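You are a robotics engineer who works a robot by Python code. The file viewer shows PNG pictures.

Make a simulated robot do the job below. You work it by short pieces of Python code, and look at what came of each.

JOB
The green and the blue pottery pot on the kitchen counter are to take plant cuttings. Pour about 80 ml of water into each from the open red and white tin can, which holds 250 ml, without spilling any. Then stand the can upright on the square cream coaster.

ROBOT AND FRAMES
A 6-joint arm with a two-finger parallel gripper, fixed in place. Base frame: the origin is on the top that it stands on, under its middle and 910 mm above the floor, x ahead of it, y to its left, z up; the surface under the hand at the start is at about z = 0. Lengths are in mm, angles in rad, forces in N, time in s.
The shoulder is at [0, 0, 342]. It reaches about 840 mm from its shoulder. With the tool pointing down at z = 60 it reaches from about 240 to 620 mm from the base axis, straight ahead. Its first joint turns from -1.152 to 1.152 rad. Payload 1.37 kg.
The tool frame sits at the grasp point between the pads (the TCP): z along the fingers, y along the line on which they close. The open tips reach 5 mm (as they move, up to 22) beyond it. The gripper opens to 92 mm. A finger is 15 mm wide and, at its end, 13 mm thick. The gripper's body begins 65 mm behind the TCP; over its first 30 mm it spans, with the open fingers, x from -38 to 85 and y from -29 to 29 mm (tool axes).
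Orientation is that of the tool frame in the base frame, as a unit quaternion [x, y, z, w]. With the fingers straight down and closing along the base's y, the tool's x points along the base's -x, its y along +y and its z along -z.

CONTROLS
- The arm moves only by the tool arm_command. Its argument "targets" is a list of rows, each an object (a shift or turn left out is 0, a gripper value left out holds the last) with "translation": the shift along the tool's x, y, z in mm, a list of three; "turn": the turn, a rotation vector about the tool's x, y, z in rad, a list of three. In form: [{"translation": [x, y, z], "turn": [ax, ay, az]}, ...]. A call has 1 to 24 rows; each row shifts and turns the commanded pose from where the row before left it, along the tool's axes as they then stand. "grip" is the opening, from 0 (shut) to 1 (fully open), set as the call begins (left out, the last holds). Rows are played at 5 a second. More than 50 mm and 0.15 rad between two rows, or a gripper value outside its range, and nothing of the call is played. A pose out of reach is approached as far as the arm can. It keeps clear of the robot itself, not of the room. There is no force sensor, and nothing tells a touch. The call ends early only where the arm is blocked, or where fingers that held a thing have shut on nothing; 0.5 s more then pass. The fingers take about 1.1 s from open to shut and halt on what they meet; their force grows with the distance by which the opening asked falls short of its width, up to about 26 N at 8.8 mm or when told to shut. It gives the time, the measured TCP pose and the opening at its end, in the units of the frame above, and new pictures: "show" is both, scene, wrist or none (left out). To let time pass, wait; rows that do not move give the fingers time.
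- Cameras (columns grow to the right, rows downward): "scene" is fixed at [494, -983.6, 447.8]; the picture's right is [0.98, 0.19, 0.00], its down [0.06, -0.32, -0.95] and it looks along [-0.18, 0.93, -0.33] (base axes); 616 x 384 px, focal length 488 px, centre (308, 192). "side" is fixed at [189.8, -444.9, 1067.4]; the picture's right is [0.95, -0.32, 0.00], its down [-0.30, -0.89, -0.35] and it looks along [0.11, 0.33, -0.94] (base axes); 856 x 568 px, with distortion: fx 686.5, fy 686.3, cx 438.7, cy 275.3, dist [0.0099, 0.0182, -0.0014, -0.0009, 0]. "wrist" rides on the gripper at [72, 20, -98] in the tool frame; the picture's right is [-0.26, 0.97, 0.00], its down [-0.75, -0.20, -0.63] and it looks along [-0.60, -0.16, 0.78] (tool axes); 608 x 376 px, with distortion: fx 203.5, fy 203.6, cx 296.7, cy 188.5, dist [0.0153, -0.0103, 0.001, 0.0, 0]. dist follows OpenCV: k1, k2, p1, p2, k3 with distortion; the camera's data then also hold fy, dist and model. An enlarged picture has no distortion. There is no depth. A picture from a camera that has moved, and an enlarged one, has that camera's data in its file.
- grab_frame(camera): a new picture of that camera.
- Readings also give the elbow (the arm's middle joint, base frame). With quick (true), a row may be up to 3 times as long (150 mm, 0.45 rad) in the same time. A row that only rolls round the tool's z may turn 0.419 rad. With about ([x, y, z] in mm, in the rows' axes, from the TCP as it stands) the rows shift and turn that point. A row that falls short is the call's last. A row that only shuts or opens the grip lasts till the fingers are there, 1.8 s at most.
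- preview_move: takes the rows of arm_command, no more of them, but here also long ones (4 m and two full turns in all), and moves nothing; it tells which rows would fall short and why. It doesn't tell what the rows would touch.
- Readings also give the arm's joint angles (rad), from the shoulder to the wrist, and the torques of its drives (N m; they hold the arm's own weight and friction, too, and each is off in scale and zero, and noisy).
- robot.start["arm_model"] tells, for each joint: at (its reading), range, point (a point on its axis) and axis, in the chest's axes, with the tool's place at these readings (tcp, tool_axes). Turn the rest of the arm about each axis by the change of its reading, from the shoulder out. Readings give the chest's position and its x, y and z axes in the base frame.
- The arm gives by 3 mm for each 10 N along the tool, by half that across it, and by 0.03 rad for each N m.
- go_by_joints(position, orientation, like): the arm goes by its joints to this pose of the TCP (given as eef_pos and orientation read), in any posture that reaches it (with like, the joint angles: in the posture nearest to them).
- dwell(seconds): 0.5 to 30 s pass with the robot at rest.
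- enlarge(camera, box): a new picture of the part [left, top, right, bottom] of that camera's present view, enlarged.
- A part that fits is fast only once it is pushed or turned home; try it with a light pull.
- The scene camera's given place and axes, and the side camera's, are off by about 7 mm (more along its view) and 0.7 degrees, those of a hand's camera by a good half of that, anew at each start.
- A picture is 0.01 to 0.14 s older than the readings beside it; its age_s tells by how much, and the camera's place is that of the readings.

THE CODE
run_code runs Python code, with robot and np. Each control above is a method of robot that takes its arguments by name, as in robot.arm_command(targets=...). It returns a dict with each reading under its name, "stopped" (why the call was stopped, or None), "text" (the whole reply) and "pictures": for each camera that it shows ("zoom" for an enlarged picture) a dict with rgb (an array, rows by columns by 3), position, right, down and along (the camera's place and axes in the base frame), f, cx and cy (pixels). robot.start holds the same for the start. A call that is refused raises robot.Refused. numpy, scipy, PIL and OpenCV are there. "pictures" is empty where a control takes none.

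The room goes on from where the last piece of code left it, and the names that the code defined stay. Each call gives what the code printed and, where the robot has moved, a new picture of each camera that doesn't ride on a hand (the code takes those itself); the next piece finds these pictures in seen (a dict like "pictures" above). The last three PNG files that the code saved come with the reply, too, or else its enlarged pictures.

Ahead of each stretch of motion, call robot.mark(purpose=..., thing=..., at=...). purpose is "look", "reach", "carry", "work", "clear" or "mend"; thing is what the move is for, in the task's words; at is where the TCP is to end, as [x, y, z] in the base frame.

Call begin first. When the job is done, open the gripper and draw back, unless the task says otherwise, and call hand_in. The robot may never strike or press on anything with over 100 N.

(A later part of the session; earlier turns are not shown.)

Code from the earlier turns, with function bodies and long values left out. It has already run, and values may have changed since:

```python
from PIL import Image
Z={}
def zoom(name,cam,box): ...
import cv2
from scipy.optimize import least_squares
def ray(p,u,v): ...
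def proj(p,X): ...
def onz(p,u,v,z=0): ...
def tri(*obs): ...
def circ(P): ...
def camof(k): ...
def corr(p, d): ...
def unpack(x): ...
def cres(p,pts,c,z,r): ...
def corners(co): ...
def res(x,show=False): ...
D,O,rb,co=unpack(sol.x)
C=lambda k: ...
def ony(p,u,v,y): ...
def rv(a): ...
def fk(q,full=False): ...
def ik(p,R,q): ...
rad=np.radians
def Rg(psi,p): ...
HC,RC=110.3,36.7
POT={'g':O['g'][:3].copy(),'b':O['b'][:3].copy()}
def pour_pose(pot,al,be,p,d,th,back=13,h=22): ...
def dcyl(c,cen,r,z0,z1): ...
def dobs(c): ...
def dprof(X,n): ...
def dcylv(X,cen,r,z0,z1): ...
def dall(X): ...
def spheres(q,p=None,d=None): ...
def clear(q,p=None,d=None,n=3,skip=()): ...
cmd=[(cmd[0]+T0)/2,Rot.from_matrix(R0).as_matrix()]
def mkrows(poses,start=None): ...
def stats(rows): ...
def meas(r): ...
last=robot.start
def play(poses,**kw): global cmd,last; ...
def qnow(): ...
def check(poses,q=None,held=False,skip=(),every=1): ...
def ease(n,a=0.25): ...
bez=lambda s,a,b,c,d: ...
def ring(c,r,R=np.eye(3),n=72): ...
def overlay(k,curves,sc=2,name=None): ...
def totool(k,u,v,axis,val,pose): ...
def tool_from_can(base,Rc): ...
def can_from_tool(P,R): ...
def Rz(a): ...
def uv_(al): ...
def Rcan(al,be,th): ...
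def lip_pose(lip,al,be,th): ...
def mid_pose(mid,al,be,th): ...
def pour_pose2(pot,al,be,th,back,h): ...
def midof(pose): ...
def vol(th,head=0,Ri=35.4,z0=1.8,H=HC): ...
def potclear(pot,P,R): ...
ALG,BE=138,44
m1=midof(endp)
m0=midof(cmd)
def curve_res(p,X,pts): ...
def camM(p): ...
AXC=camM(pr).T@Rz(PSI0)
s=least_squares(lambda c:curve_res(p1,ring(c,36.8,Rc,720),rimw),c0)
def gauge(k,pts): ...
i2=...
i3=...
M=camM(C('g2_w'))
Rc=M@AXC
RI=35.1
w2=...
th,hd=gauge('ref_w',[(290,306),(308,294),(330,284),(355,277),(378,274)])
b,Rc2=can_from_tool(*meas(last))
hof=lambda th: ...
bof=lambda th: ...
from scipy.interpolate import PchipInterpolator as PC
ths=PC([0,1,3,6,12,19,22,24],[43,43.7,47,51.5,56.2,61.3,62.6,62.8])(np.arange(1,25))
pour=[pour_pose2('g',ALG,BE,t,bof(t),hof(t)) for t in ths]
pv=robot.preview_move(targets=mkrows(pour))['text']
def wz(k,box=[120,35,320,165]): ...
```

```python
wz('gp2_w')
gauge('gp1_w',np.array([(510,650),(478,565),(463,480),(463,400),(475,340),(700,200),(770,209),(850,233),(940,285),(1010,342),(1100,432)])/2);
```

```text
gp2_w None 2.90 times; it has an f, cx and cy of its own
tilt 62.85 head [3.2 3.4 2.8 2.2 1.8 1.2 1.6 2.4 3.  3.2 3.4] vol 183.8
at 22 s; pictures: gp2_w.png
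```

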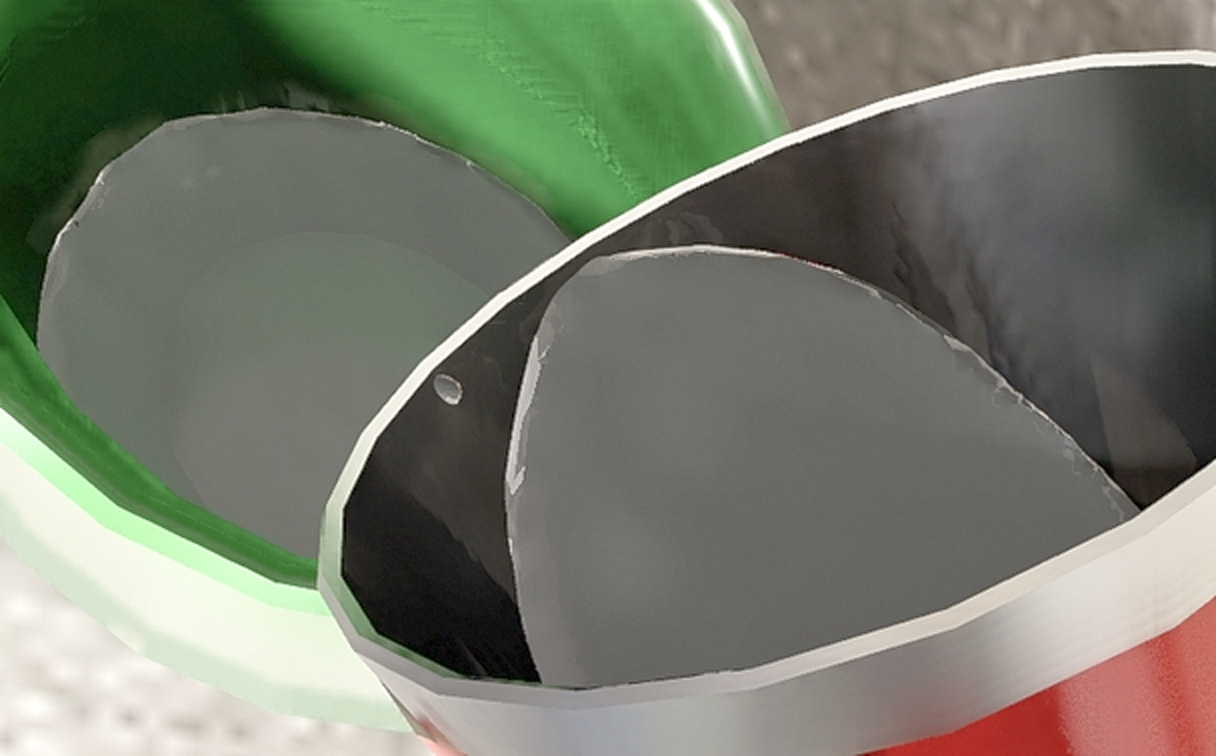

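```python
gauge('gp2_w',np.array([(533,660),(516,590),(506,500),(514,415),(533,338),(555,292),(600,256),(700,244),(790,257),(870,285),(950,335),(1020,395),(1100,468)])/2);
def potlevel(k,pts,n):
    z=np.arange(10,40,4.)
    for zz in z: print(zz,circ(np.array([onz(C(k),u,v,zz) for u,v in pts])))
    for wall in(2.5,3.2,4):
        zb,rb_=(36.1,48.4) if n=='g' else (31.6,53)
        r0=O[n][4];rin=lambda z:r0+(rb_-r0)*z/zb-wall
        s=least_squares(lambda x:cres(C(k),pts,O[n][:2],x[0],rin(x[0])),[25.]);h=s.x[0]
        print('wall',wall,'level',h.round(1),'res',s.fun.round(1),'vol',[round(np.pi*(h-f)*(rin(f)**2+rin(f)*rin(h)+rin(h)**2)/3e3) for f in(3,4,6)])
potlevel('gp2_w',np.array([(37,340),(42,285),(56,235),(98,175),(163,122),(215,113),(270,108),(330,113),(390,125),(467,160),(540,210)])/2,'g')
```

```text
tilt 62.84 head [ 0.9  0.5 -0.1 -0.6 -0.5 -0.3 -0.4 -0.6 -0.3  0.3  0.5  0.3  0.8] vol 162.2
10.0 (array([225.847,  13.302]), np.float64(40.25166006383661), np.float64(0.32341699479034114))
14.0 (array([225.862,  12.246]), np.float64(39.502001868416755), np.float64(0.31739358605893525))
18.0 (array([225.876,  11.189]), np.float64(38.752343672999395), np.float64(0.31137017732751265))
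22.0 (array([225.89 ,  10.132]), np.float64(38.00268547757784), np.float64(0.30534676859611265))
26.0 (array([225.905,   9.076]), np.float64(37.25302728216129), np.float64(0.2993233598646971))
30.0 (array([225.919,   8.019]), np.float64(36.50336908674102), np.float64(0.2932999511332832))
34.0 (array([225.933,   6.963]), np.float64(35.753710891321965), np.float64(0.28727654240187983))
38.0 (array([225.948,   5.906]), np.float64(35.00405269590306), np.float64(0.2812531336704694))
wall 2.5 level 21.6 res [-1.6 -1.6  0.   0.7  4.8  0.9 -0.2 -1.3 -0.7 -1.6 -0.9] vol [71, 68, 62]
wall 3.2 level 22.5 res [-0.9 -1.   0.4  0.8  4.6  0.6 -0.5 -1.6 -1.  -1.9 -1.1] vol [73, 70, 64]
wall 4 level 23.5 res [ 0.  -0.3  0.8  0.9  4.5  0.4 -0.9 -2.  -1.4 -2.2 -1.4] vol [74, 71, 65]
at 22 s; pictures: none, as the robot has not moved
```

```python
ALB=203
def lipof(pose):
    b,Rc=can_from_tool(*pose);return b+Rc@(RC*uv_(BE)+[0,0,HC])
endp=pour_pose2('b',ALB,BE,55,17,30);l0=lipof(cmd);l1=lipof(endp);print(l0,l1)
n=np.arange(1,25)
tt=PC([0,1,4,8,13,19,23,24],[62.8,62.2,55,46,43,49,54.7,55])(n)
sm=lambda x:(lambda x:x*x*(3-2*x))(np.clip(x,0,1))
swing=[]
for i,t in zip(n,tt):
    s=sm((i-4)/19.5)
    mg=midof(pour_pose2('g',ALG,BE,t,bof(t),hof(t)));mb=midof(pour_pose2('b',ALB,BE,t,17,hof(t)+30-hof(55)))
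    m=mg+(mb-mg)*s+4*s*(1-s)*np.array([14,-4,8])
    swing.append(mid_pose(m,ALG+(ALB-ALG)*s,BE,t))
check(swing,held=True,skip=('table',));print([(float(min(potclear('g',*p_))),float(min(potclear('b',*p_)))) for p_ in swing]);stats(mkrows(swing));print(robot.preview_move(targets=mkrows(swing))['text'])
check([pour_pose2('b',ALB,BE,t,bof(t),hof(t)) for t in(60,66,73,76)],q=[.85,1,1.9,.1,1,-1],held=True)
```

```text
[238.931  -1.275 117.208] [ 161.159 -229.793  108.103]
0 [289. -40. 120.] [ 0.62  0.9   2.45  1.69  0.77 -1.38]  [(5, 'can-g'), (53, 'tip-blbase'), (57, 'elbow-cab')]
1 [289. -40. 120.] [ 0.62  0.9   2.43  1.64  0.77 -1.32]  [(6, 'can-g'), (53, 'tip-blbase'), (59, 'elbow-cab')]
2 [289. -41. 118.] [ 0.62  0.91  2.41  1.57  0.77 -1.23]  [(7, 'can-g'), (53, 'tip-blbase'), (62, 'elbow-cab')]
3 [289. -41. 117.] [ 0.62  0.92  2.38  1.51  0.78 -1.13]  [(7, 'can-g'), (52, 'tip-blbase'), (65, 'elbow-cab')]
4 [289. -42. 117.] [ 0.63  0.93  2.35  1.43  0.79 -1.04]  [(7, 'can-g'), (53, 'tip-blbase'), (68, 'elbow-cab')]
5 [289. -45. 117.] [ 0.64  0.93  2.31  1.31  0.8  -0.93]  [(8, 'can-g'), (55, 'tip-blbase'), (71, 'tip-bljar')]
6 [288. -52. 118.] [ 0.65  0.94  2.26  1.19  0.83 -0.82]  [(12, 'can-g'), (59, 'tip-blbase'), (75, 'tip-bljar')]
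7 [287. -60. 118.] [ 0.66  0.95  2.21  1.07  0.86 -0.73]  [(17, 'can-g'), (64, 'tip-blbase'), (80, 'elbow-cab')]
8 [285. -69. 119.] [ 0.67  0.95  2.15  0.95  0.89 -0.66]  [(22, 'can-g'), (70, 'tip-blbase'), (84, 'elbow-cab')]
9 [283. -80. 119.] [ 0.68  0.96  2.1   0.84  0.93 -0.61]  [(29, 'can-g'), (79, 'tip-blbase'), (87, 'upper-cab')]
10 [279. -91. 119.] [ 0.69  0.97  2.04  0.73  0.97 -0.56]  [(37, 'can-g'), (88, 'tip-blbase'), (89, 'knuck-b')]
11 [ 275. -103.  119.] [ 0.69  0.99  1.99  0.62  1.02 -0.53]  [(46, 'can-g'), (79, 'knuck-b'), (93, 'upper-cab')]
12 [ 270. -115.  119.] [ 0.7   1.    1.94  0.53  1.06 -0.52]  [(57, 'can-g'), (69, 'knuck-b'), (96, 'upper-cab')]
13 [ 265. -128.  117.] [ 0.7   1.01  1.9   0.44  1.1  -0.53]  [(61, 'knuck-b'), (66, 'can-g'), (98, 'upper-cab')]
14 [ 259. -140.  116.] [ 0.71  1.02  1.86  0.36  1.12 -0.56]  [(53, 'knuck-b'), (77, 'can-g'), (100, 'upper-cab')]
15 [ 252. -152.  114.] [ 0.72  1.03  1.84  0.3   1.13 -0.6 ]  [(47, 'knuck-b'), (87, 'can-g'), (99, 'upper-post')]
16 [ 246. -162.  112.] [ 0.72  1.03  1.82  0.23  1.14 -0.64]  [(41, 'knuck-b'), (95, 'can-g'), (98, 'upper-post')]
17 [ 239. -172.  110.] [ 0.73  1.04  1.81  0.18  1.14 -0.68]  [(34, 'tip-b'), (97, 'upper-post'), (99, 'can-g')]
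18 [ 233. -181.  108.] [ 0.74  1.04  1.8   0.13  1.14 -0.73]  [(27, 'tip-b'), (96, 'upper-post'), (103, 'can-g')]
19 [ 227. -189.  106.] [ 0.75  1.04  1.8   0.1   1.13 -0.77]  [(20, 'can-b'), (94, 'upper-post'), (107, 'can-g')]
20 [ 223. -194.  105.] [ 0.76  1.04  1.8   0.07  1.12 -0.82]  [(15, 'can-b'), (93, 'upper-post'), (109, 'upper-cab')]
21 [ 219. -199.  104.] [ 0.77  1.04  1.81  0.06  1.11 -0.86]  [(11, 'can-b'), (91, 'upper-post'), (110, 'upper-cab')]
22 [ 218. -201.  103.] [ 0.77  1.04  1.81  0.05  1.1  -0.89]  [(8, 'can-b'), (91, 'upper-post'), (110, 'upper-cab')]
23 [ 217. -201.  103.] [ 0.78  1.04  1.81  0.05  1.1  -0.89]  [(8, 'can-b'), (90, 'upper-post'), (110, 'upper-cab')]
[(8.7, 145.5), (8.7, 145.3), (8.8, 145.2), (8.9, 145.1), (9.9, 143.9), (12.3, 140.4), (16.4, 134.9), (21.5, 127.8), (27.5, 119.8), (34.9, 111.1), (43.4, 102.4), (52.6, 93.4), (62.7, 84.0), (73.1, 74.4), (83.1, 65.7), (89.5, 54.7), (95.4, 44.2), (101.5, 34.4), (107.1, 26.7), (112.1, 21.3), (115.0, 18.2), (117.1, 14.0), (118.2, 11.9), (118.4, 11.6)]
mm [0, 1, 1, 1, 1, 4, 6, 8, 10, 11, 12, 13, 13, 14, 14, 13, 13, 12, 11, 9, 8, 5, 3, 0] 
rad [0.01, 0.03, 0.048, 0.047, 0.045, 0.052, 0.056, 0.058, 0.064, 0.072, 0.078, 0.083, 0.086, 0.087, 0.088, 0.086, 0.083, 0.078, 0.07, 0.062, 0.055, 0.042, 0.023, 0.006]
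every row is in reach
0 [ 216. -202.  102.] [ 0.8   1.02  1.83  0.09  1.06 -0.99]  [(6, 'can-b'), (43, 'can-table'), (86, 'upper-post')]
1 [ 215. -202.  106.] [ 0.84  1.    1.86  0.15  1.03 -1.12]  [(5, 'can-b'), (49, 'can-table'), (81, 'upper-post')]
2 [ 214. -203.  111.] [ 0.88  0.98  1.89  0.22  1.01 -1.27]  [(5, 'can-b'), (59, 'can-table'), (73, 'upper-post')]
3 [ 213. -203.  113.] [ 0.9   0.97  1.9   0.25  1.   -1.34]  [(6, 'can-b'), (63, 'can-table'), (69, 'upper-post')]
at 25 s; pictures: scene, side
```

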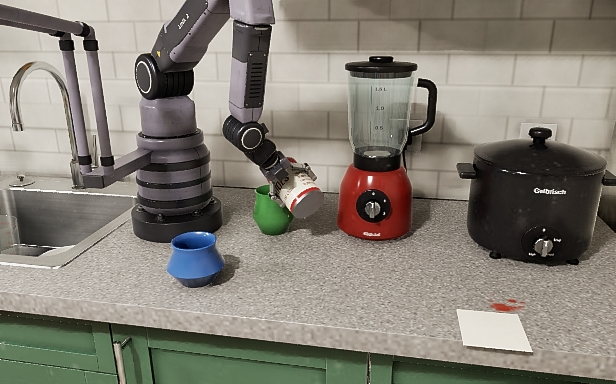

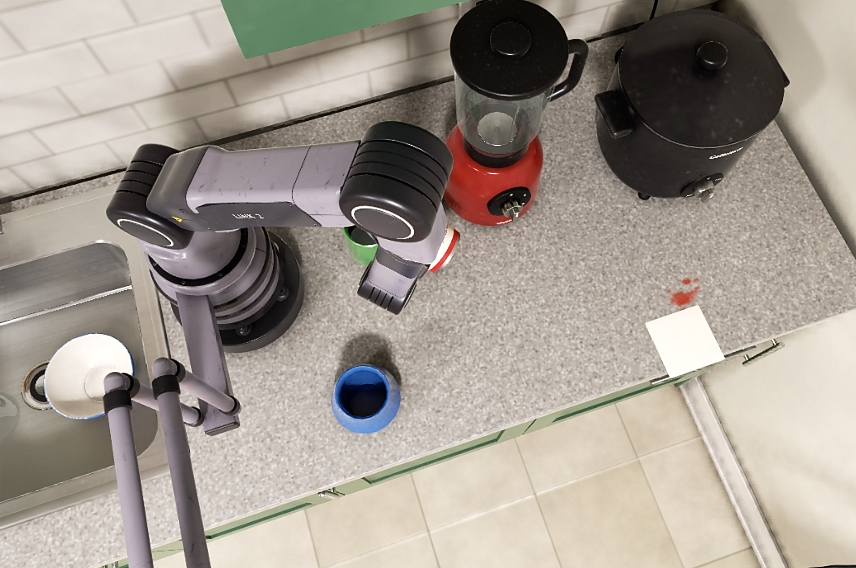

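```python
robot.mark(purpose='carry',thing='red and white tin can to the blue pot',at=endp[0].round(1).tolist())
r=play(swing,show='wrist')
Z['b0_w']=r['pictures']['wrist']
overlay('b0_w',[ring(POT['b'],40.3)])
wz('b1_w',[150,20,390,170])
zoom('b1_sc','scene',[155,195,295,300]);
```

```text
t: 30.0
eef_pos: [218.7, -202.4, 102.5]
orientation: [-0.033, 0.92, 0.301, -0.25]
opening: 71.9
joint angles: [0.775, 1.038, 0.0, 1.808, 0.054, 1.1, -0.89]
joint torques: [0.69, -9.55, -0.62, -1.13, -0.07, 1.29, 0.05]
elbow: [230.8, -229.3, 496.1]
joints allow a turn about the tool's z of: [3.84, -2.094]
chest position: [-0.2, -0.4, 342.0]
chest axes: [[1.0, 0.0, 0.0], [0.0, 1.0, 0.0], [0.0, 0.0, 1.0]]
stopped None err [ 1.229 -1.406 -0.534] [ 0.08   0.108 -0.208]
b1_w None 2.52 times; it has an f, cx and cy of its own
b1_sc (384, 616, 3) {'position': array([ 494. , -983.6,  447.8]), 'right': array([0.982, 0.19 , 0.   ]), 'down': array([ 0.062, -0.319, -0.946]), 'along': array([-0.18 ,  0.928, -0.325]), 'f': 1786.6, 'cx': 611.5, 'cy': -11.0, 'age_s': 0.107}
at 30 s; pictures: scene, side, b0_w_o.png, b1_w.png, b1_sc.png
```

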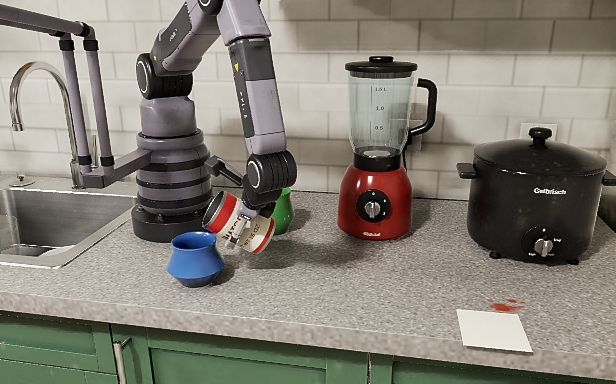

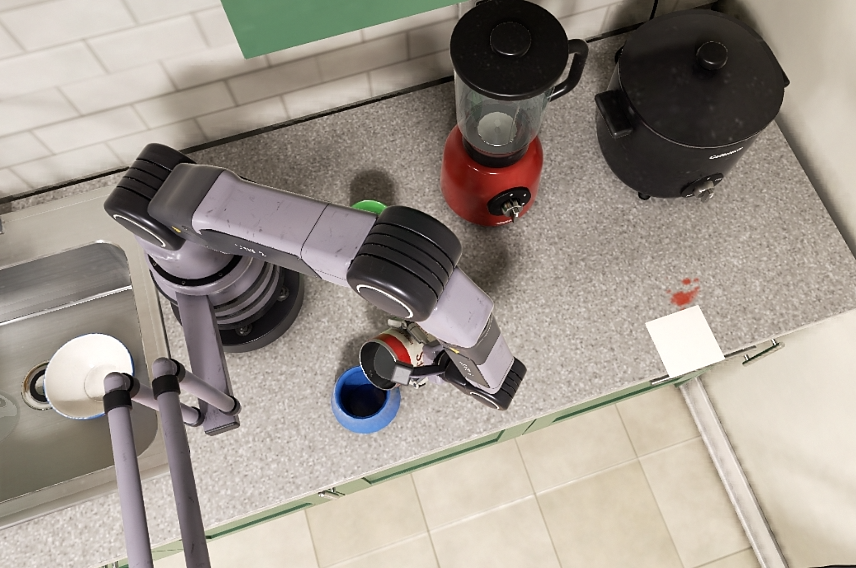

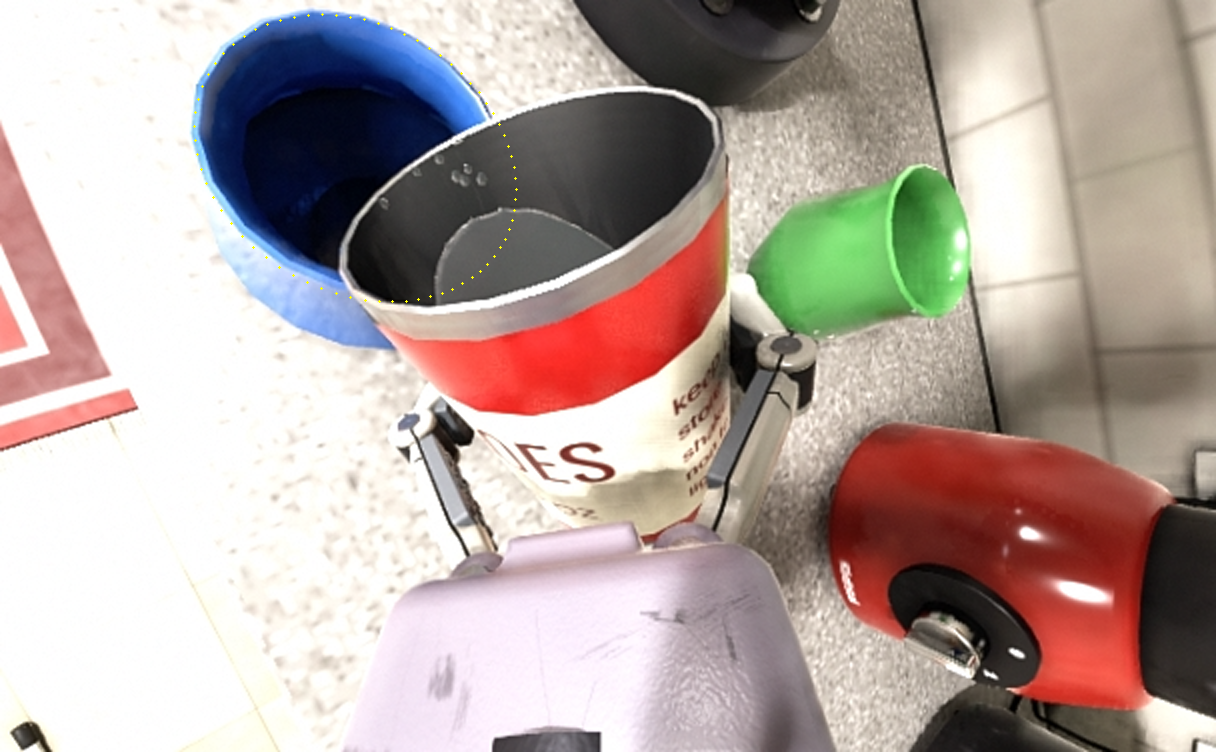

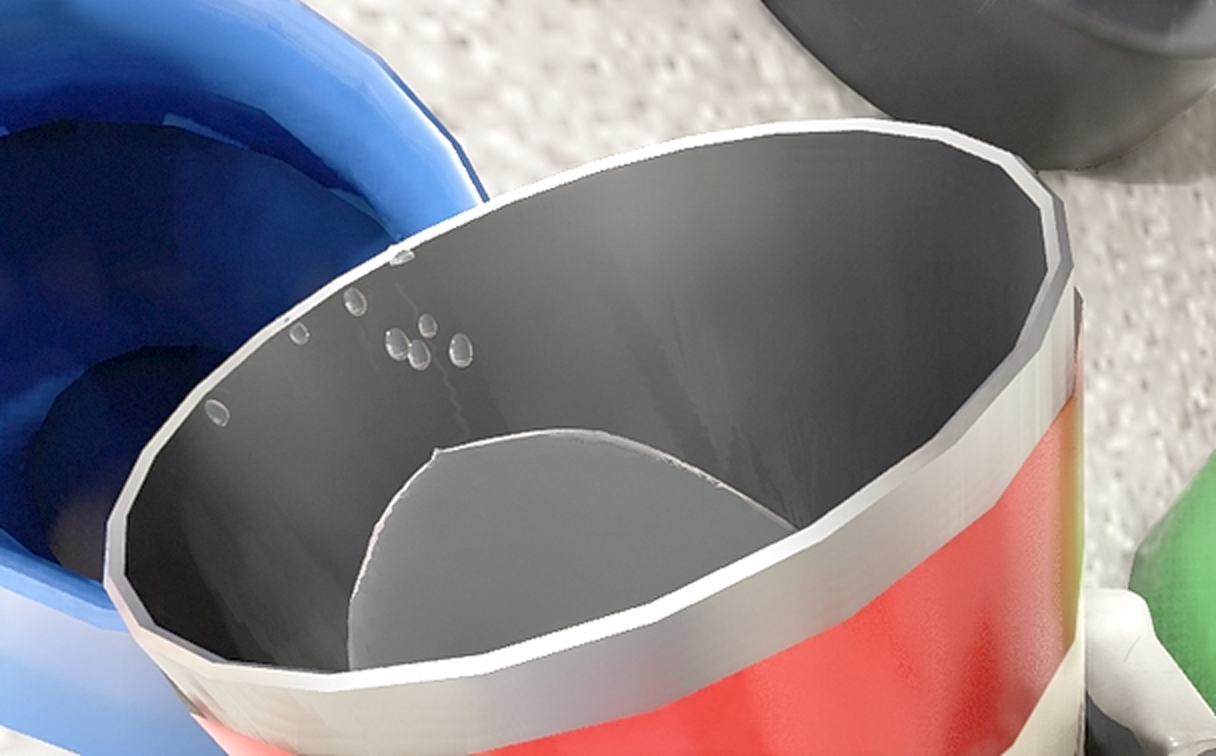

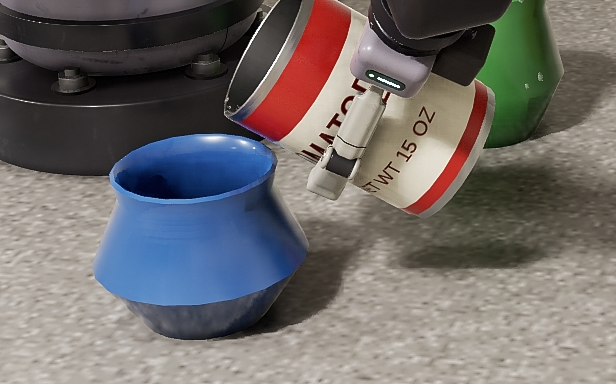

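```python
gauge('b1_w',np.array([(349,640),(352,595),(376,528),(405,485),(440,452),(500,438),(550,430),(600,433),(660,452),(720,482),(780,517)])/2);
zoom('gchk_sc','scene',[250,180,350,250]);wz('gchk_w',[350,70,510,230]);zoom('gchk_si','side',[300,170,470,340]);
```

```text
tilt 54.81 head [ -9.7  -9.9 -10.4 -10.4 -10.2 -10.6 -10.2  -9.8  -9.7  -9.5  -8.9] vol 162.7
gchk_sc (384, 616, 3) {'position': array([ 494. , -983.6,  447.8]), 'right': array([0.982, 0.19 , 0.   ]), 'down': array([ 0.062, -0.319, -0.946]), 'along': array([-0.18 ,  0.928, -0.325]), 'f': 2679.9, 'cx': 351.9, 'cy': 65.8, 'age_s': 0.107}
gchk_w None 2.36 times; it has an f, cx and cy of its own
gchk_si (569, 856, 3) {'position': array([ 189.8, -444.9, 1067.4]), 'right': array([ 0.947, -0.321,  0.   ]), 'down': array([-0.301, -0.888, -0.346]), 'along': array([ 0.111,  0.328, -0.938]), 'f': 2296.3, 'cx': 607.3, 'cy': 351.8, 'age_s': 0.078}
at 30 s; pictures: gchk_sc.png, gchk_w.png, gchk_si.png
```

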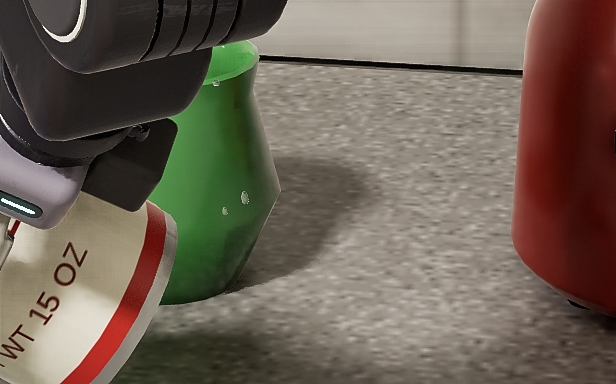

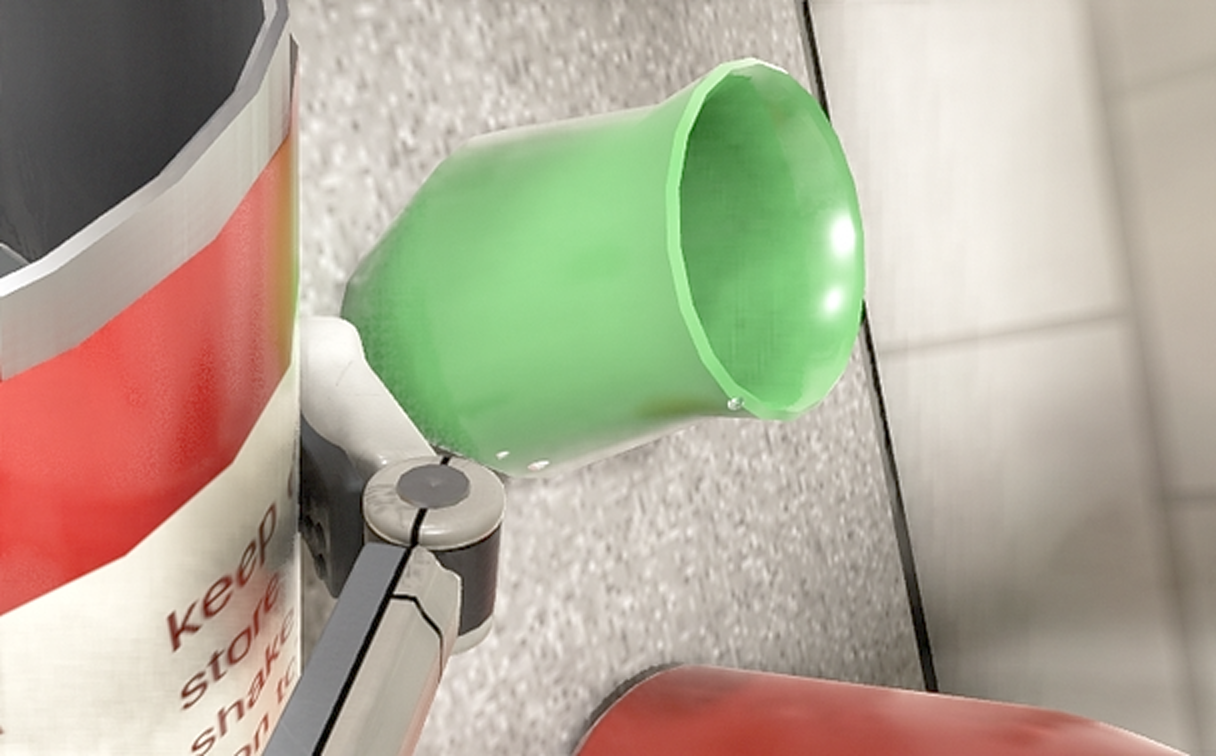

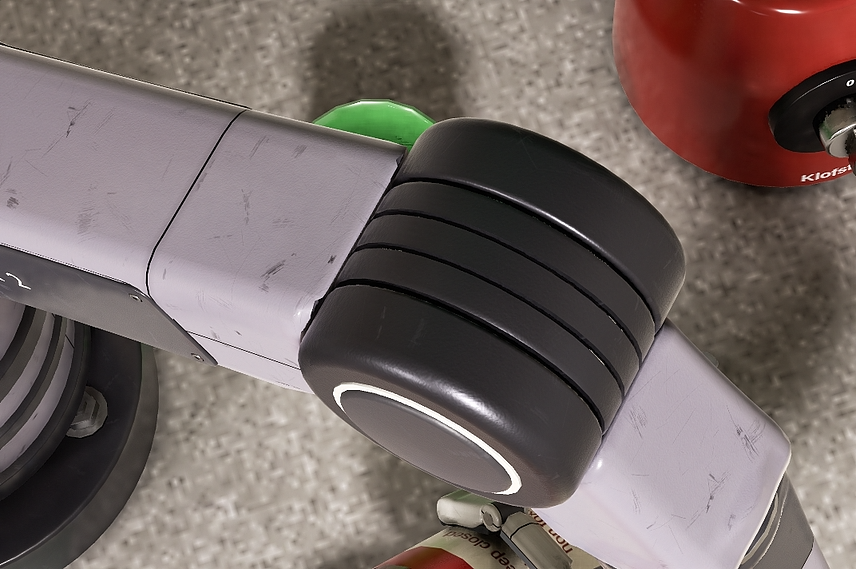

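```python
hb=lambda th:np.interp(th,[45,55,62,68,74],[40,30.5,26.5,22,18])
bb=lambda th:np.interp(th,[55,61,74],[17,8,7])
ths=PC([0,1,3,6,11,16,19,21],[55,55.6,58.5,62.8,67.3,71.5,73,73.2])(np.arange(1,22))
pour=[pour_pose2('b',ALB,BE,t,bb(t),hb(t)) for t in ths]
OFFB=np.array([-1.2,1.2,.3])
pour=[(p_+OFFB*min(1,(i+1)/5),r_) for i,(p_,r_) in enumerate(pour)]
print(np.min([potclear('b',p_-OFFB,r_) for p_,r_ in pour],0));pv=robot.preview_move(targets=mkrows(pour))['text'];assert 'every row' in pv
robot.mark(purpose='work',thing='pour water from the tin can into the blue pot',at=pour[-1][0].round(1).tolist())
r=play(pour)
zoom('bp1_sc','scene',[155,195,295,300]);
r=robot.dwell(seconds=1.5)
zoom('bp2_sc','scene',[155,195,295,300]);wz('bp2_w')
```

```text
[ 8.4 11.1]
t: 34.9
eef_pos: [205.9, -204.5, 111.8]
orientation: [-0.095, 0.927, 0.345, -0.111]
opening: 71.9
joint angles: [0.897, 0.97, 0.0, 1.915, 0.209, 0.993, -1.285]
joint torques: [0.18, -9.24, -0.68, -0.96, 0.22, 0.94, -0.02]
elbow: [193.4, -244.7, 519.5]
joints allow a turn about the tool's z of: [4.189, -1.571]
chest position: [-0.2, -0.4, 342.0]
chest axes: [[1.0, 0.0, 0.0], [0.0, 1.0, 0.0], [0.0, 0.0, 1.0]]
stopped None err [ 0.225 -0.208 -0.026] [-0.311 -0.037  0.223]
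bp1_sc (384, 616, 3) {'position': array([ 494. , -983.6,  447.8]), 'right': array([0.982, 0.19 , 0.   ]), 'down': array([ 0.062, -0.319, -0.946]), 'along': array([-0.18 ,  0.928, -0.325]), 'f': 1786.6, 'cx': 611.5, 'cy': -11.0, 'age_s': 0.075}
bp2_sc (384, 616, 3) {'position': array([ 494. , -983.6,  447.8]), 'right': array([0.982, 0.19 , 0.   ]), 'down': array([ 0.062, -0.319, -0.946]), 'along': array([-0.18 ,  0.928, -0.325]), 'f': 1786.6, 'cx': 611.5, 'cy': -11.0, 'age_s': 0.093}
bp2_w None 2.90 times; it has an f, cx and cy of its own
at 37 s; pictures: scene, side, bp1_sc.png, bp2_sc.png, bp2_w.png
```

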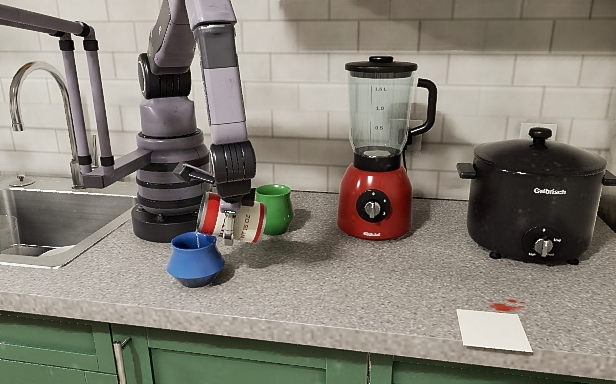

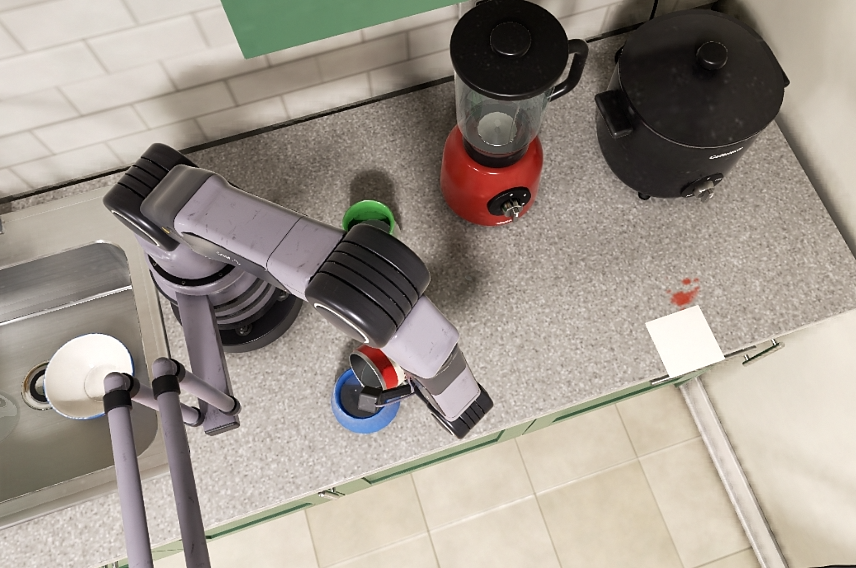

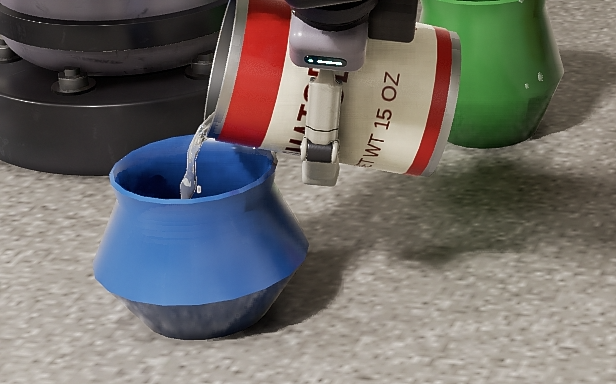

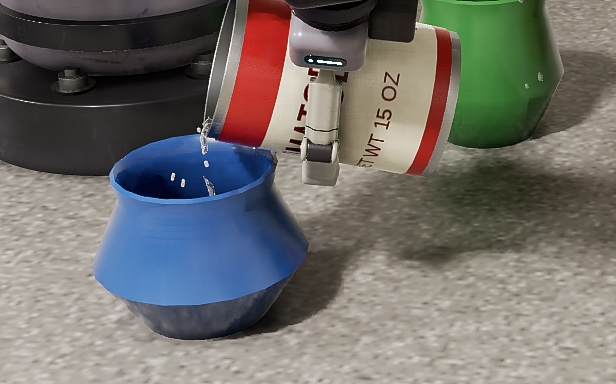

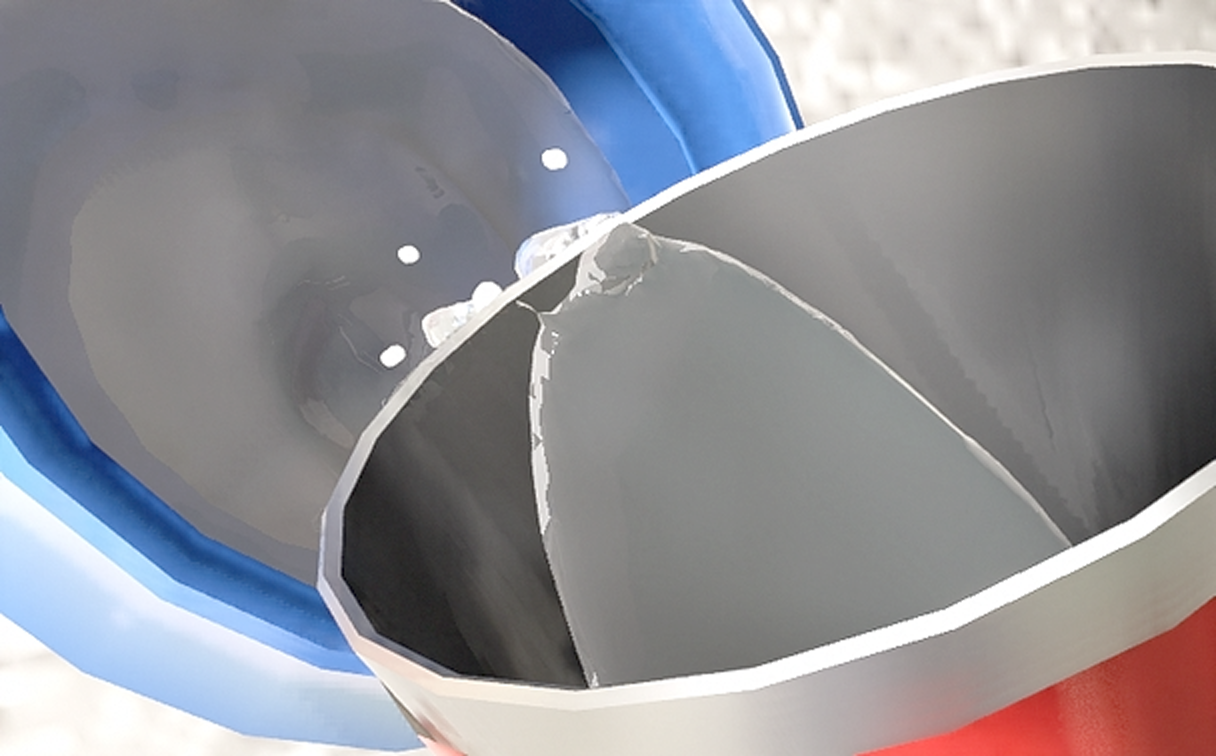

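```python
gauge('bp2_w',np.array([(582,665),(560,595),(543,530),(531,450),(530,380),(720,252),(790,292),(860,343),(930,404),(1000,466),(1050,522)])/2);
wz('bp3_w');wz('bp4_w',[70,0,310,175]);zoom('bp3_sc','scene',[155,195,295,300]);
```

```text
tilt 73.01 head [ 0.3  0.1  0.1 -0.  -0.1  0.1 -0.  -0.1 -0.1  0.4  0.5] vol 83.3
bp3_w None 2.90 times; it has an f, cx and cy of its own
bp4_w None 2.11 times; it has an f, cx and cy of its own
bp3_sc (384, 616, 3) {'position': array([ 494. , -983.6,  447.8]), 'right': array([0.982, 0.19 , 0.   ]), 'down': array([ 0.062, -0.319, -0.946]), 'along': array([-0.18 ,  0.928, -0.325]), 'f': 1786.6, 'cx': 611.5, 'cy': -11.0, 'age_s': 0.105}
at 41 s; pictures: bp3_w.png, bp4_w.png, bp3_sc.png
```

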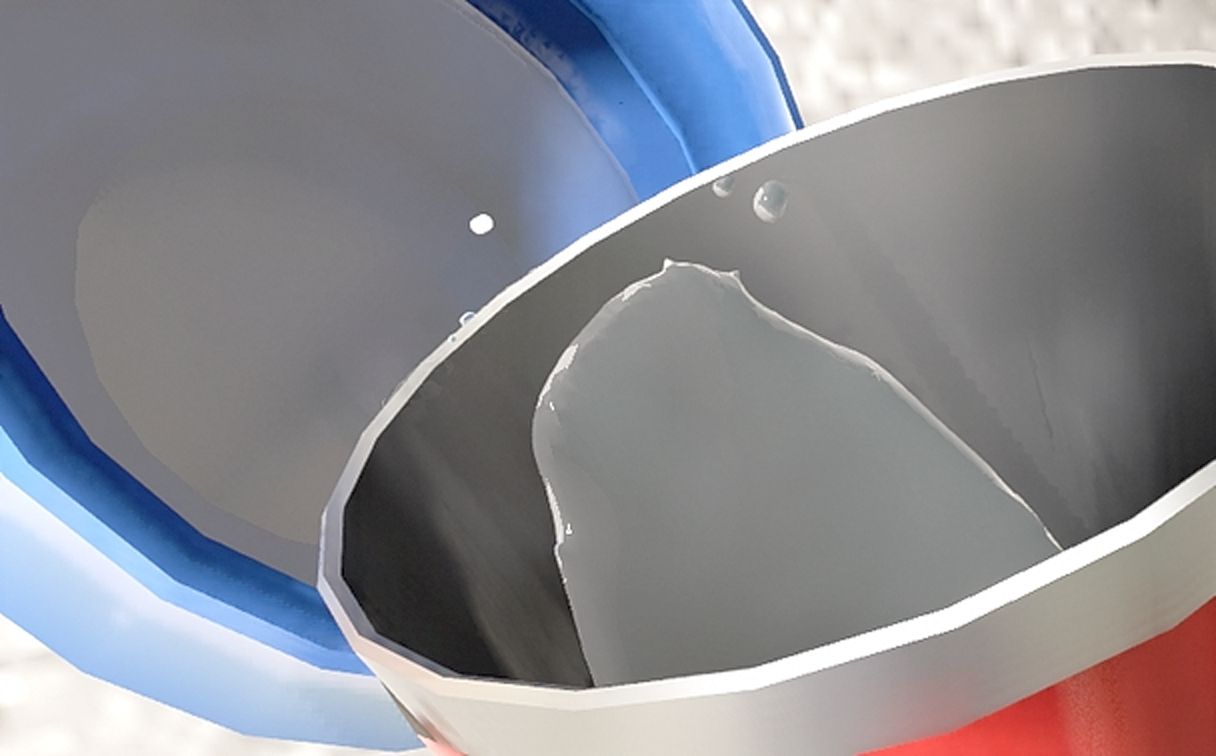

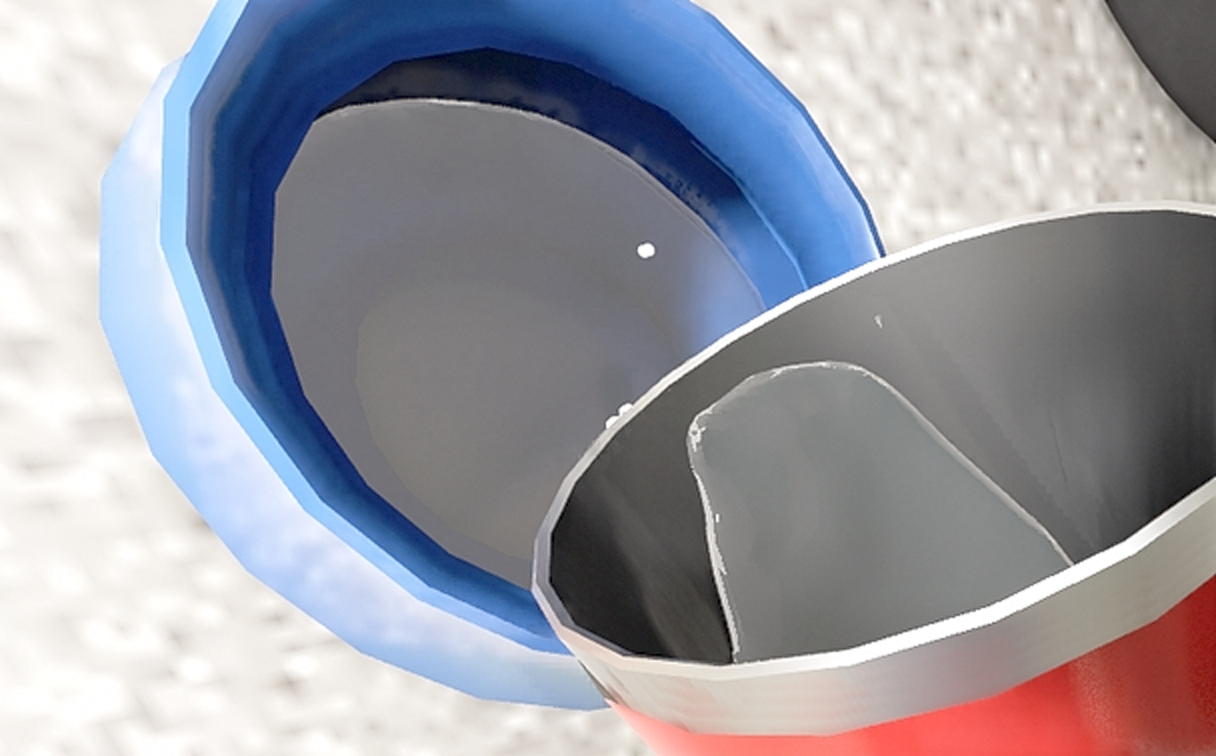

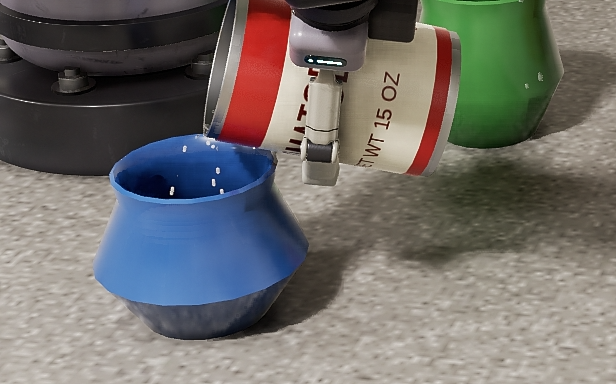

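```python
ths=73.2+(50-73.2)*ease(7,.4)
backp=[pour_pose2('b',ALB,BE,t,bb(max(t,61)),np.interp(t,[50,56,62,68,74],[37,31.5,26.5,22,18])) for t in ths]
assert np.min([potclear('b',*p_) for p_ in backp])>5
backp=[(p_+OFFB,r_) for p_,r_ in backp]
robot.mark(purpose='work',thing='end the pour into the blue pot',at=backp[-1][0].round(1).tolist())
r=play(backp)
PSE=10;COAST=np.array([651,-299.5,2.5])
m0=midof(cmd);m1=COAST+[0,0,55+16]
carry2=[]
for s in ease(24,.2):
    m=bez(s,m0,m0+[130,40,25],m1+[-90,110,55],m1)
    k=np.clip(s/.62,0,1);k=1-(1-k)**2
    carry2.append(mid_pose(m,ALB+(PSE+BE-ALB)*(s**1.1),BE,50*(1-k)))
check(carry2,held=True);stats(mkrows(carry2));print([float(min(potclear('b',*p_))) for p_ in carry2[:6]]);print(robot.preview_move(targets=mkrows(carry2))['text'])
potlevel('bp4_w',np.array([(320,115),(360,103),(420,98),(480,102),(540,113),(600,140),(650,177),(700,225),(740,272),(765,307)])/2,'b')
```

```text
Traceback (most recent call last):
  File "code34", line 4, in <module>
    assert np.min([potclear('b',*p_) for p_ in backp])>5
           ^^^^^^^^^^^^^^^^^^^^^^^^^^^^^^^^^^^^^^^^^^^^^
AssertionError
at 41 s; pictures: none, as the robot has not moved
```

```python
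backp=[pour_pose2('b',ALB,BE,t,bb(max(t,61)),np.interp(t,[50,56,62,68,74],[44,35,28,22.5,18])) for t in ths]
print([potclear('b',*p_) for p_ in backp])
assert np.min([potclear('b',*p_) for p_ in backp])>5
backp=[(p_+OFFB,r_) for p_,r_ in backp]
robot.mark(purpose='work',thing='end the pour into the blue pot',at=backp[-1][0].round(1).tolist())
r=play(backp)
PSE=10;COAST=np.array([651,-299.5,2.5])
m0=midof(cmd);m1=COAST+[0,0,55+16]
carry2=[]
for s in ease(24,.2):
    m=bez(s,m0,m0+[130,40,25],m1+[-90,110,55],m1)
    k=np.clip(s/.62,0,1);k=1-(1-k)**2
    carry2.append(mid_pose(m,ALB+(PSE+BE-ALB)*(s**1.1),BE,50*(1-k)))
check(carry2,held=True);stats(mkrows(carry2));print([float(min(potclear('b',*p_))) for p_ in carry2[:6]]);print(robot.preview_move(targets=mkrows(carry2))['text'])
potlevel('bp4_w',np.array([(320,115),(360,103),(420,98),(480,102),(540,113),(600,140),(650,177),(700,225),(740,272),(765,307)])/2,'b')
```

```text
[(np.float64(8.6), np.float64(14.7)), (np.float64(8.8), np.float64(13.9)), (np.float64(9.6), np.float64(12.2)), (np.float64(10.8), np.float64(9.4)), (np.float64(12.4), np.float64(5.6)), (np.float64(13.3), np.float64(4.6)), (np.float64(13.4), np.float64(4.7))]
Traceback (most recent call last):
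  File "code35", line 4, in <module>
    assert np.min([potclear('b',*p_) for p_ in backp])>5
           ^^^^^^^^^^^^^^^^^^^^^^^^^^^^^^^^^^^^^^^^^^^^^
AssertionError
at 41 s; pictures: none, as the robot has not moved
```

```python
ths=73.2+(54-73.2)*ease(6,.4)
backp=[pour_pose2('b',ALB,BE,t,np.interp(t,[54,64,74],[11,8,7]),np.interp(t,[50,56,62,68,74],[42,34,28,22.5,18])) for t in ths]
print([potclear('b',*p_) for p_ in backp])
assert np.min([potclear('b',*p_) for p_ in backp])>5
backp=[(p_+OFFB,r_) for p_,r_ in backp]
robot.mark(purpose='work',thing='end the pour into the blue pot',at=backp[-1][0].round(1).tolist())
r=play(backp)
PSE=10;COAST=np.array([651,-299.5,2.5])
m0=midof(cmd);m1=COAST+[0,0,55+16]
carry2=[]
for s in ease(24,.2):
    m=bez(s,m0,m0+[130,40,25],m1+[-90,110,55],m1)
    k=np.clip(s/.62,0,1);k=1-(1-k)**2
    carry2.append(mid_pose(m,ALB+(PSE+BE-ALB)*(s**1.1),BE,54*(1-k)))
check(carry2,held=True);stats(mkrows(carry2));print([float(min(potclear('b',*p_))) for p_ in carry2[:6]]);print(robot.preview_move(targets=mkrows(carry2))['text'])
potlevel('bp4_w',np.array([(320,115),(360,103),(420,98),(480,102),(540,113),(600,140),(650,177),(700,225),(740,272),(765,307)])/2,'b')
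```

```text
[(np.float64(8.6), np.float64(14.7)), (np.float64(8.9), np.float64(13.8)), (np.float64(9.9), np.float64(12.2)), (np.float64(11.3), np.float64(10.7)), (np.float64(12.5), np.float64(9.1)), (np.float64(12.9), np.float64(8.8))]
t: 42.3
eef_pos: [211.5, -203.2, 108.6]
orientation: [-0.031, 0.919, 0.297, -0.259]
opening: 71.9
joint angles: [0.782, 1.021, 0.0, 1.826, 0.031, 1.105, -0.876]
joint torques: [0.55, -9.23, -0.93, -0.97, 0.0, 1.15, 0.03]
elbow: [227.3, -226.8, 500.3]
joints allow a turn about the tool's z of: [3.84, -2.094]
chest position: [-0.2, -0.4, 342.0]
chest axes: [[1.0, 0.0, 0.0], [0.0, 1.0, 0.0], [0.0, 0.0, 1.0]]
stopped None err [ 0.842 -1.023 -0.3  ] [-0.01   0.217  0.008]
0 [ 211. -202.  109.] [ 0.78  1.02  1.83  0.03  1.1  -0.87]  [(9, 'can-b'), (46, 'can-table'), (90, 'upper-post')]
1 [ 216. -200.  110.] [ 0.77  1.03  1.81  0.03  1.13 -0.82]  [(13, 'can-b'), (46, 'can-table'), (92, 'upper-post')]
2 [ 227. -197.  112.] [ 0.74  1.05  1.76  0.05  1.19 -0.72]  [(21, 'tip-b'), (47, 'can-table'), (95, 'upper-post')]
3 [ 245. -193.  115.] [ 0.71  1.08  1.68  0.08  1.29 -0.57]  [(35, 'tip-b'), (49, 'can-table'), (100, 'upper-post')]
4 [ 268. -188.  119.] [ 0.69  1.13  1.57  0.13  1.42 -0.4 ]  [(52, 'can-table'), (53, 'tip-b'), (103, 'upper-post')]
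5 [ 292. -185.  121.] [ 0.68  1.18  1.45  0.2   1.55 -0.25]  [(55, 'can-table'), (73, 'tip-b'), (105, 'upper-post')]
6 [ 317. -183.  123.] [ 0.67  1.24  1.33  0.29  1.66 -0.1 ]  [(58, 'can-table'), (95, 'tip-b'), (106, 'upper-post')]
7 [ 343. -181.  125.] [0.68 1.3  1.21 0.39 1.76 0.05]  [(61, 'can-table'), (106, 'upper-post'), (109, 'tip-blknob')]
8 [ 369. -182.  125.] [0.68 1.36 1.1  0.51 1.83 0.2 ]  [(64, 'can-table'), (102, 'tip-blknob'), (105, 'upper-post')]
9 [ 396. -183.  125.] [0.69 1.41 1.   0.64 1.88 0.34]  [(66, 'can-table'), (99, 'can-blknob'), (104, 'upper-post')]
10 [ 422. -186.  125.] [0.7  1.45 0.91 0.77 1.88 0.48]  [(66, 'can-table'), (94, 'can-blknob'), (103, 'upper-post')]
11 [ 449. -190.  123.] [0.7  1.49 0.84 0.9  1.86 0.6 ]  [(66, 'can-table'), (96, 'can-blknob'), (102, 'upper-post')]
12 [ 475. -195.  121.] [0.71 1.52 0.8  1.02 1.81 0.69]  [(65, 'can-table'), (101, 'upper-post'), (103, 'can-blknob')]
13 [ 500. -202.  119.] [0.71 1.53 0.78 1.13 1.73 0.75]  [(63, 'can-table'), (101, 'upper-post'), (116, 'can-blknob')]
14 [ 525. -210.  115.] [0.71 1.54 0.78 1.23 1.63 0.79]  [(59, 'can-table'), (101, 'upper-post'), (125, 'tip-blknob')]
15 [ 549. -219.  111.] [0.7  1.54 0.79 1.33 1.52 0.81]  [(55, 'can-table'), (102, 'upper-post'), (138, 'tip-blknob')]
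16 [ 572. -230.  106.] [0.7  1.54 0.8  1.44 1.41 0.81]  [(50, 'can-table'), (103, 'upper-post'), (153, 'knuck-blknob')]
17 [ 594. -242.  100.] [0.68 1.55 0.81 1.55 1.29 0.8 ]  [(44, 'can-table'), (105, 'upper-post'), (165, 'can-cooker')]
18 [ 614. -256.   94.] [0.67 1.56 0.81 1.67 1.18 0.78]  [(38, 'can-table'), (107, 'upper-post'), (168, 'can-cooker')]
19 [ 632. -271.   87.] [0.65 1.57 0.8  1.8  1.07 0.76]  [(31, 'can-table'), (110, 'upper-post'), (165, 'elbow-bljar')]
20 [ 646. -285.   81.] [0.63 1.59 0.78 1.92 0.98 0.73]  [(25, 'can-table'), (113, 'upper-post'), (158, 'elbow-bljar')]
21 [ 654. -294.   76.] [0.62 1.61 0.76 2.   0.92 0.71]  [(21, 'can-table'), (114, 'upper-post'), (154, 'elbow-bljar')]
22 [ 657. -298.   75.] [0.61 1.62 0.75 2.03 0.89 0.7 ]  [(19, 'can-table'), (114, 'upper-post'), (152, 'elbow-bljar')]
23 [ 657. -298.   74.] [0.61 1.62 0.75 2.03 0.89 0.69]  [(18, 'can-table'), (114, 'upper-post'), (152, 'elbow-bljar')]
mm [1, 5, 12, 19, 23, 24, 25, 26, 26, 27, 27, 27, 27, 27, 26, 26, 26, 25, 25, 24, 20, 13, 6, 1] 
rad [0.006, 0.042, 0.098, 0.15, 0.174, 0.171, 0.164, 0.159, 0.154, 0.149, 0.146, 0.143, 0.142, 0.141, 0.142, 0.143, 0.144, 0.145, 0.146, 0.144, 0.122, 0.078, 0.033, 0.005]
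[8.0, 10.9, 19.1, 33.7, 53.1, 74.8]
every row is in reach
10.0 (array([ 141.559, -234.708]), np.float64(46.08619823249353), np.float64(0.3744944769445978))
14.0 (array([ 142.027, -235.383]), np.float64(45.14230020266458), np.float64(0.3668244018998513))
18.0 (array([ 142.495, -236.058]), np.float64(44.19840217283554), np.float64(0.35915432685510645))
22.0 (array([ 142.962, -236.733]), np.float64(43.254504143005896), np.float64(0.3514842518103556))
26.0 (array([ 143.43 , -237.408]), np.float64(42.31060611317673), np.float64(0.34381417676561127))
30.0 (array([ 143.898, -238.083]), np.float64(41.36670808334807), np.float64(0.3361441017208634))
34.0 (array([ 144.366, -238.757]), np.float64(40.42281005351753), np.float64(0.3284740266761257))
38.0 (array([ 144.833, -239.432]), np.float64(39.478912023691045), np.float64(0.3208039516313578))
wall 2.5 level 22.8 res [ 3.5  2.3  0.3 -0.1  1.4  0.6 -2.  -3.9 -3.8 -2.7] vol [87, 84, 78]
wall 3.2 level 23.4 res [ 3.8  2.5  0.3 -0.1  1.4  0.5 -2.1 -4.  -4.  -2.8] vol [88, 85, 79]
wall 4 level 24.2 res [ 4.1  2.7  0.4 -0.2  1.3  0.4 -2.3 -4.2 -4.1 -3. ] vol [88, 86, 80]
at 42 s; pictures: scene, side
```

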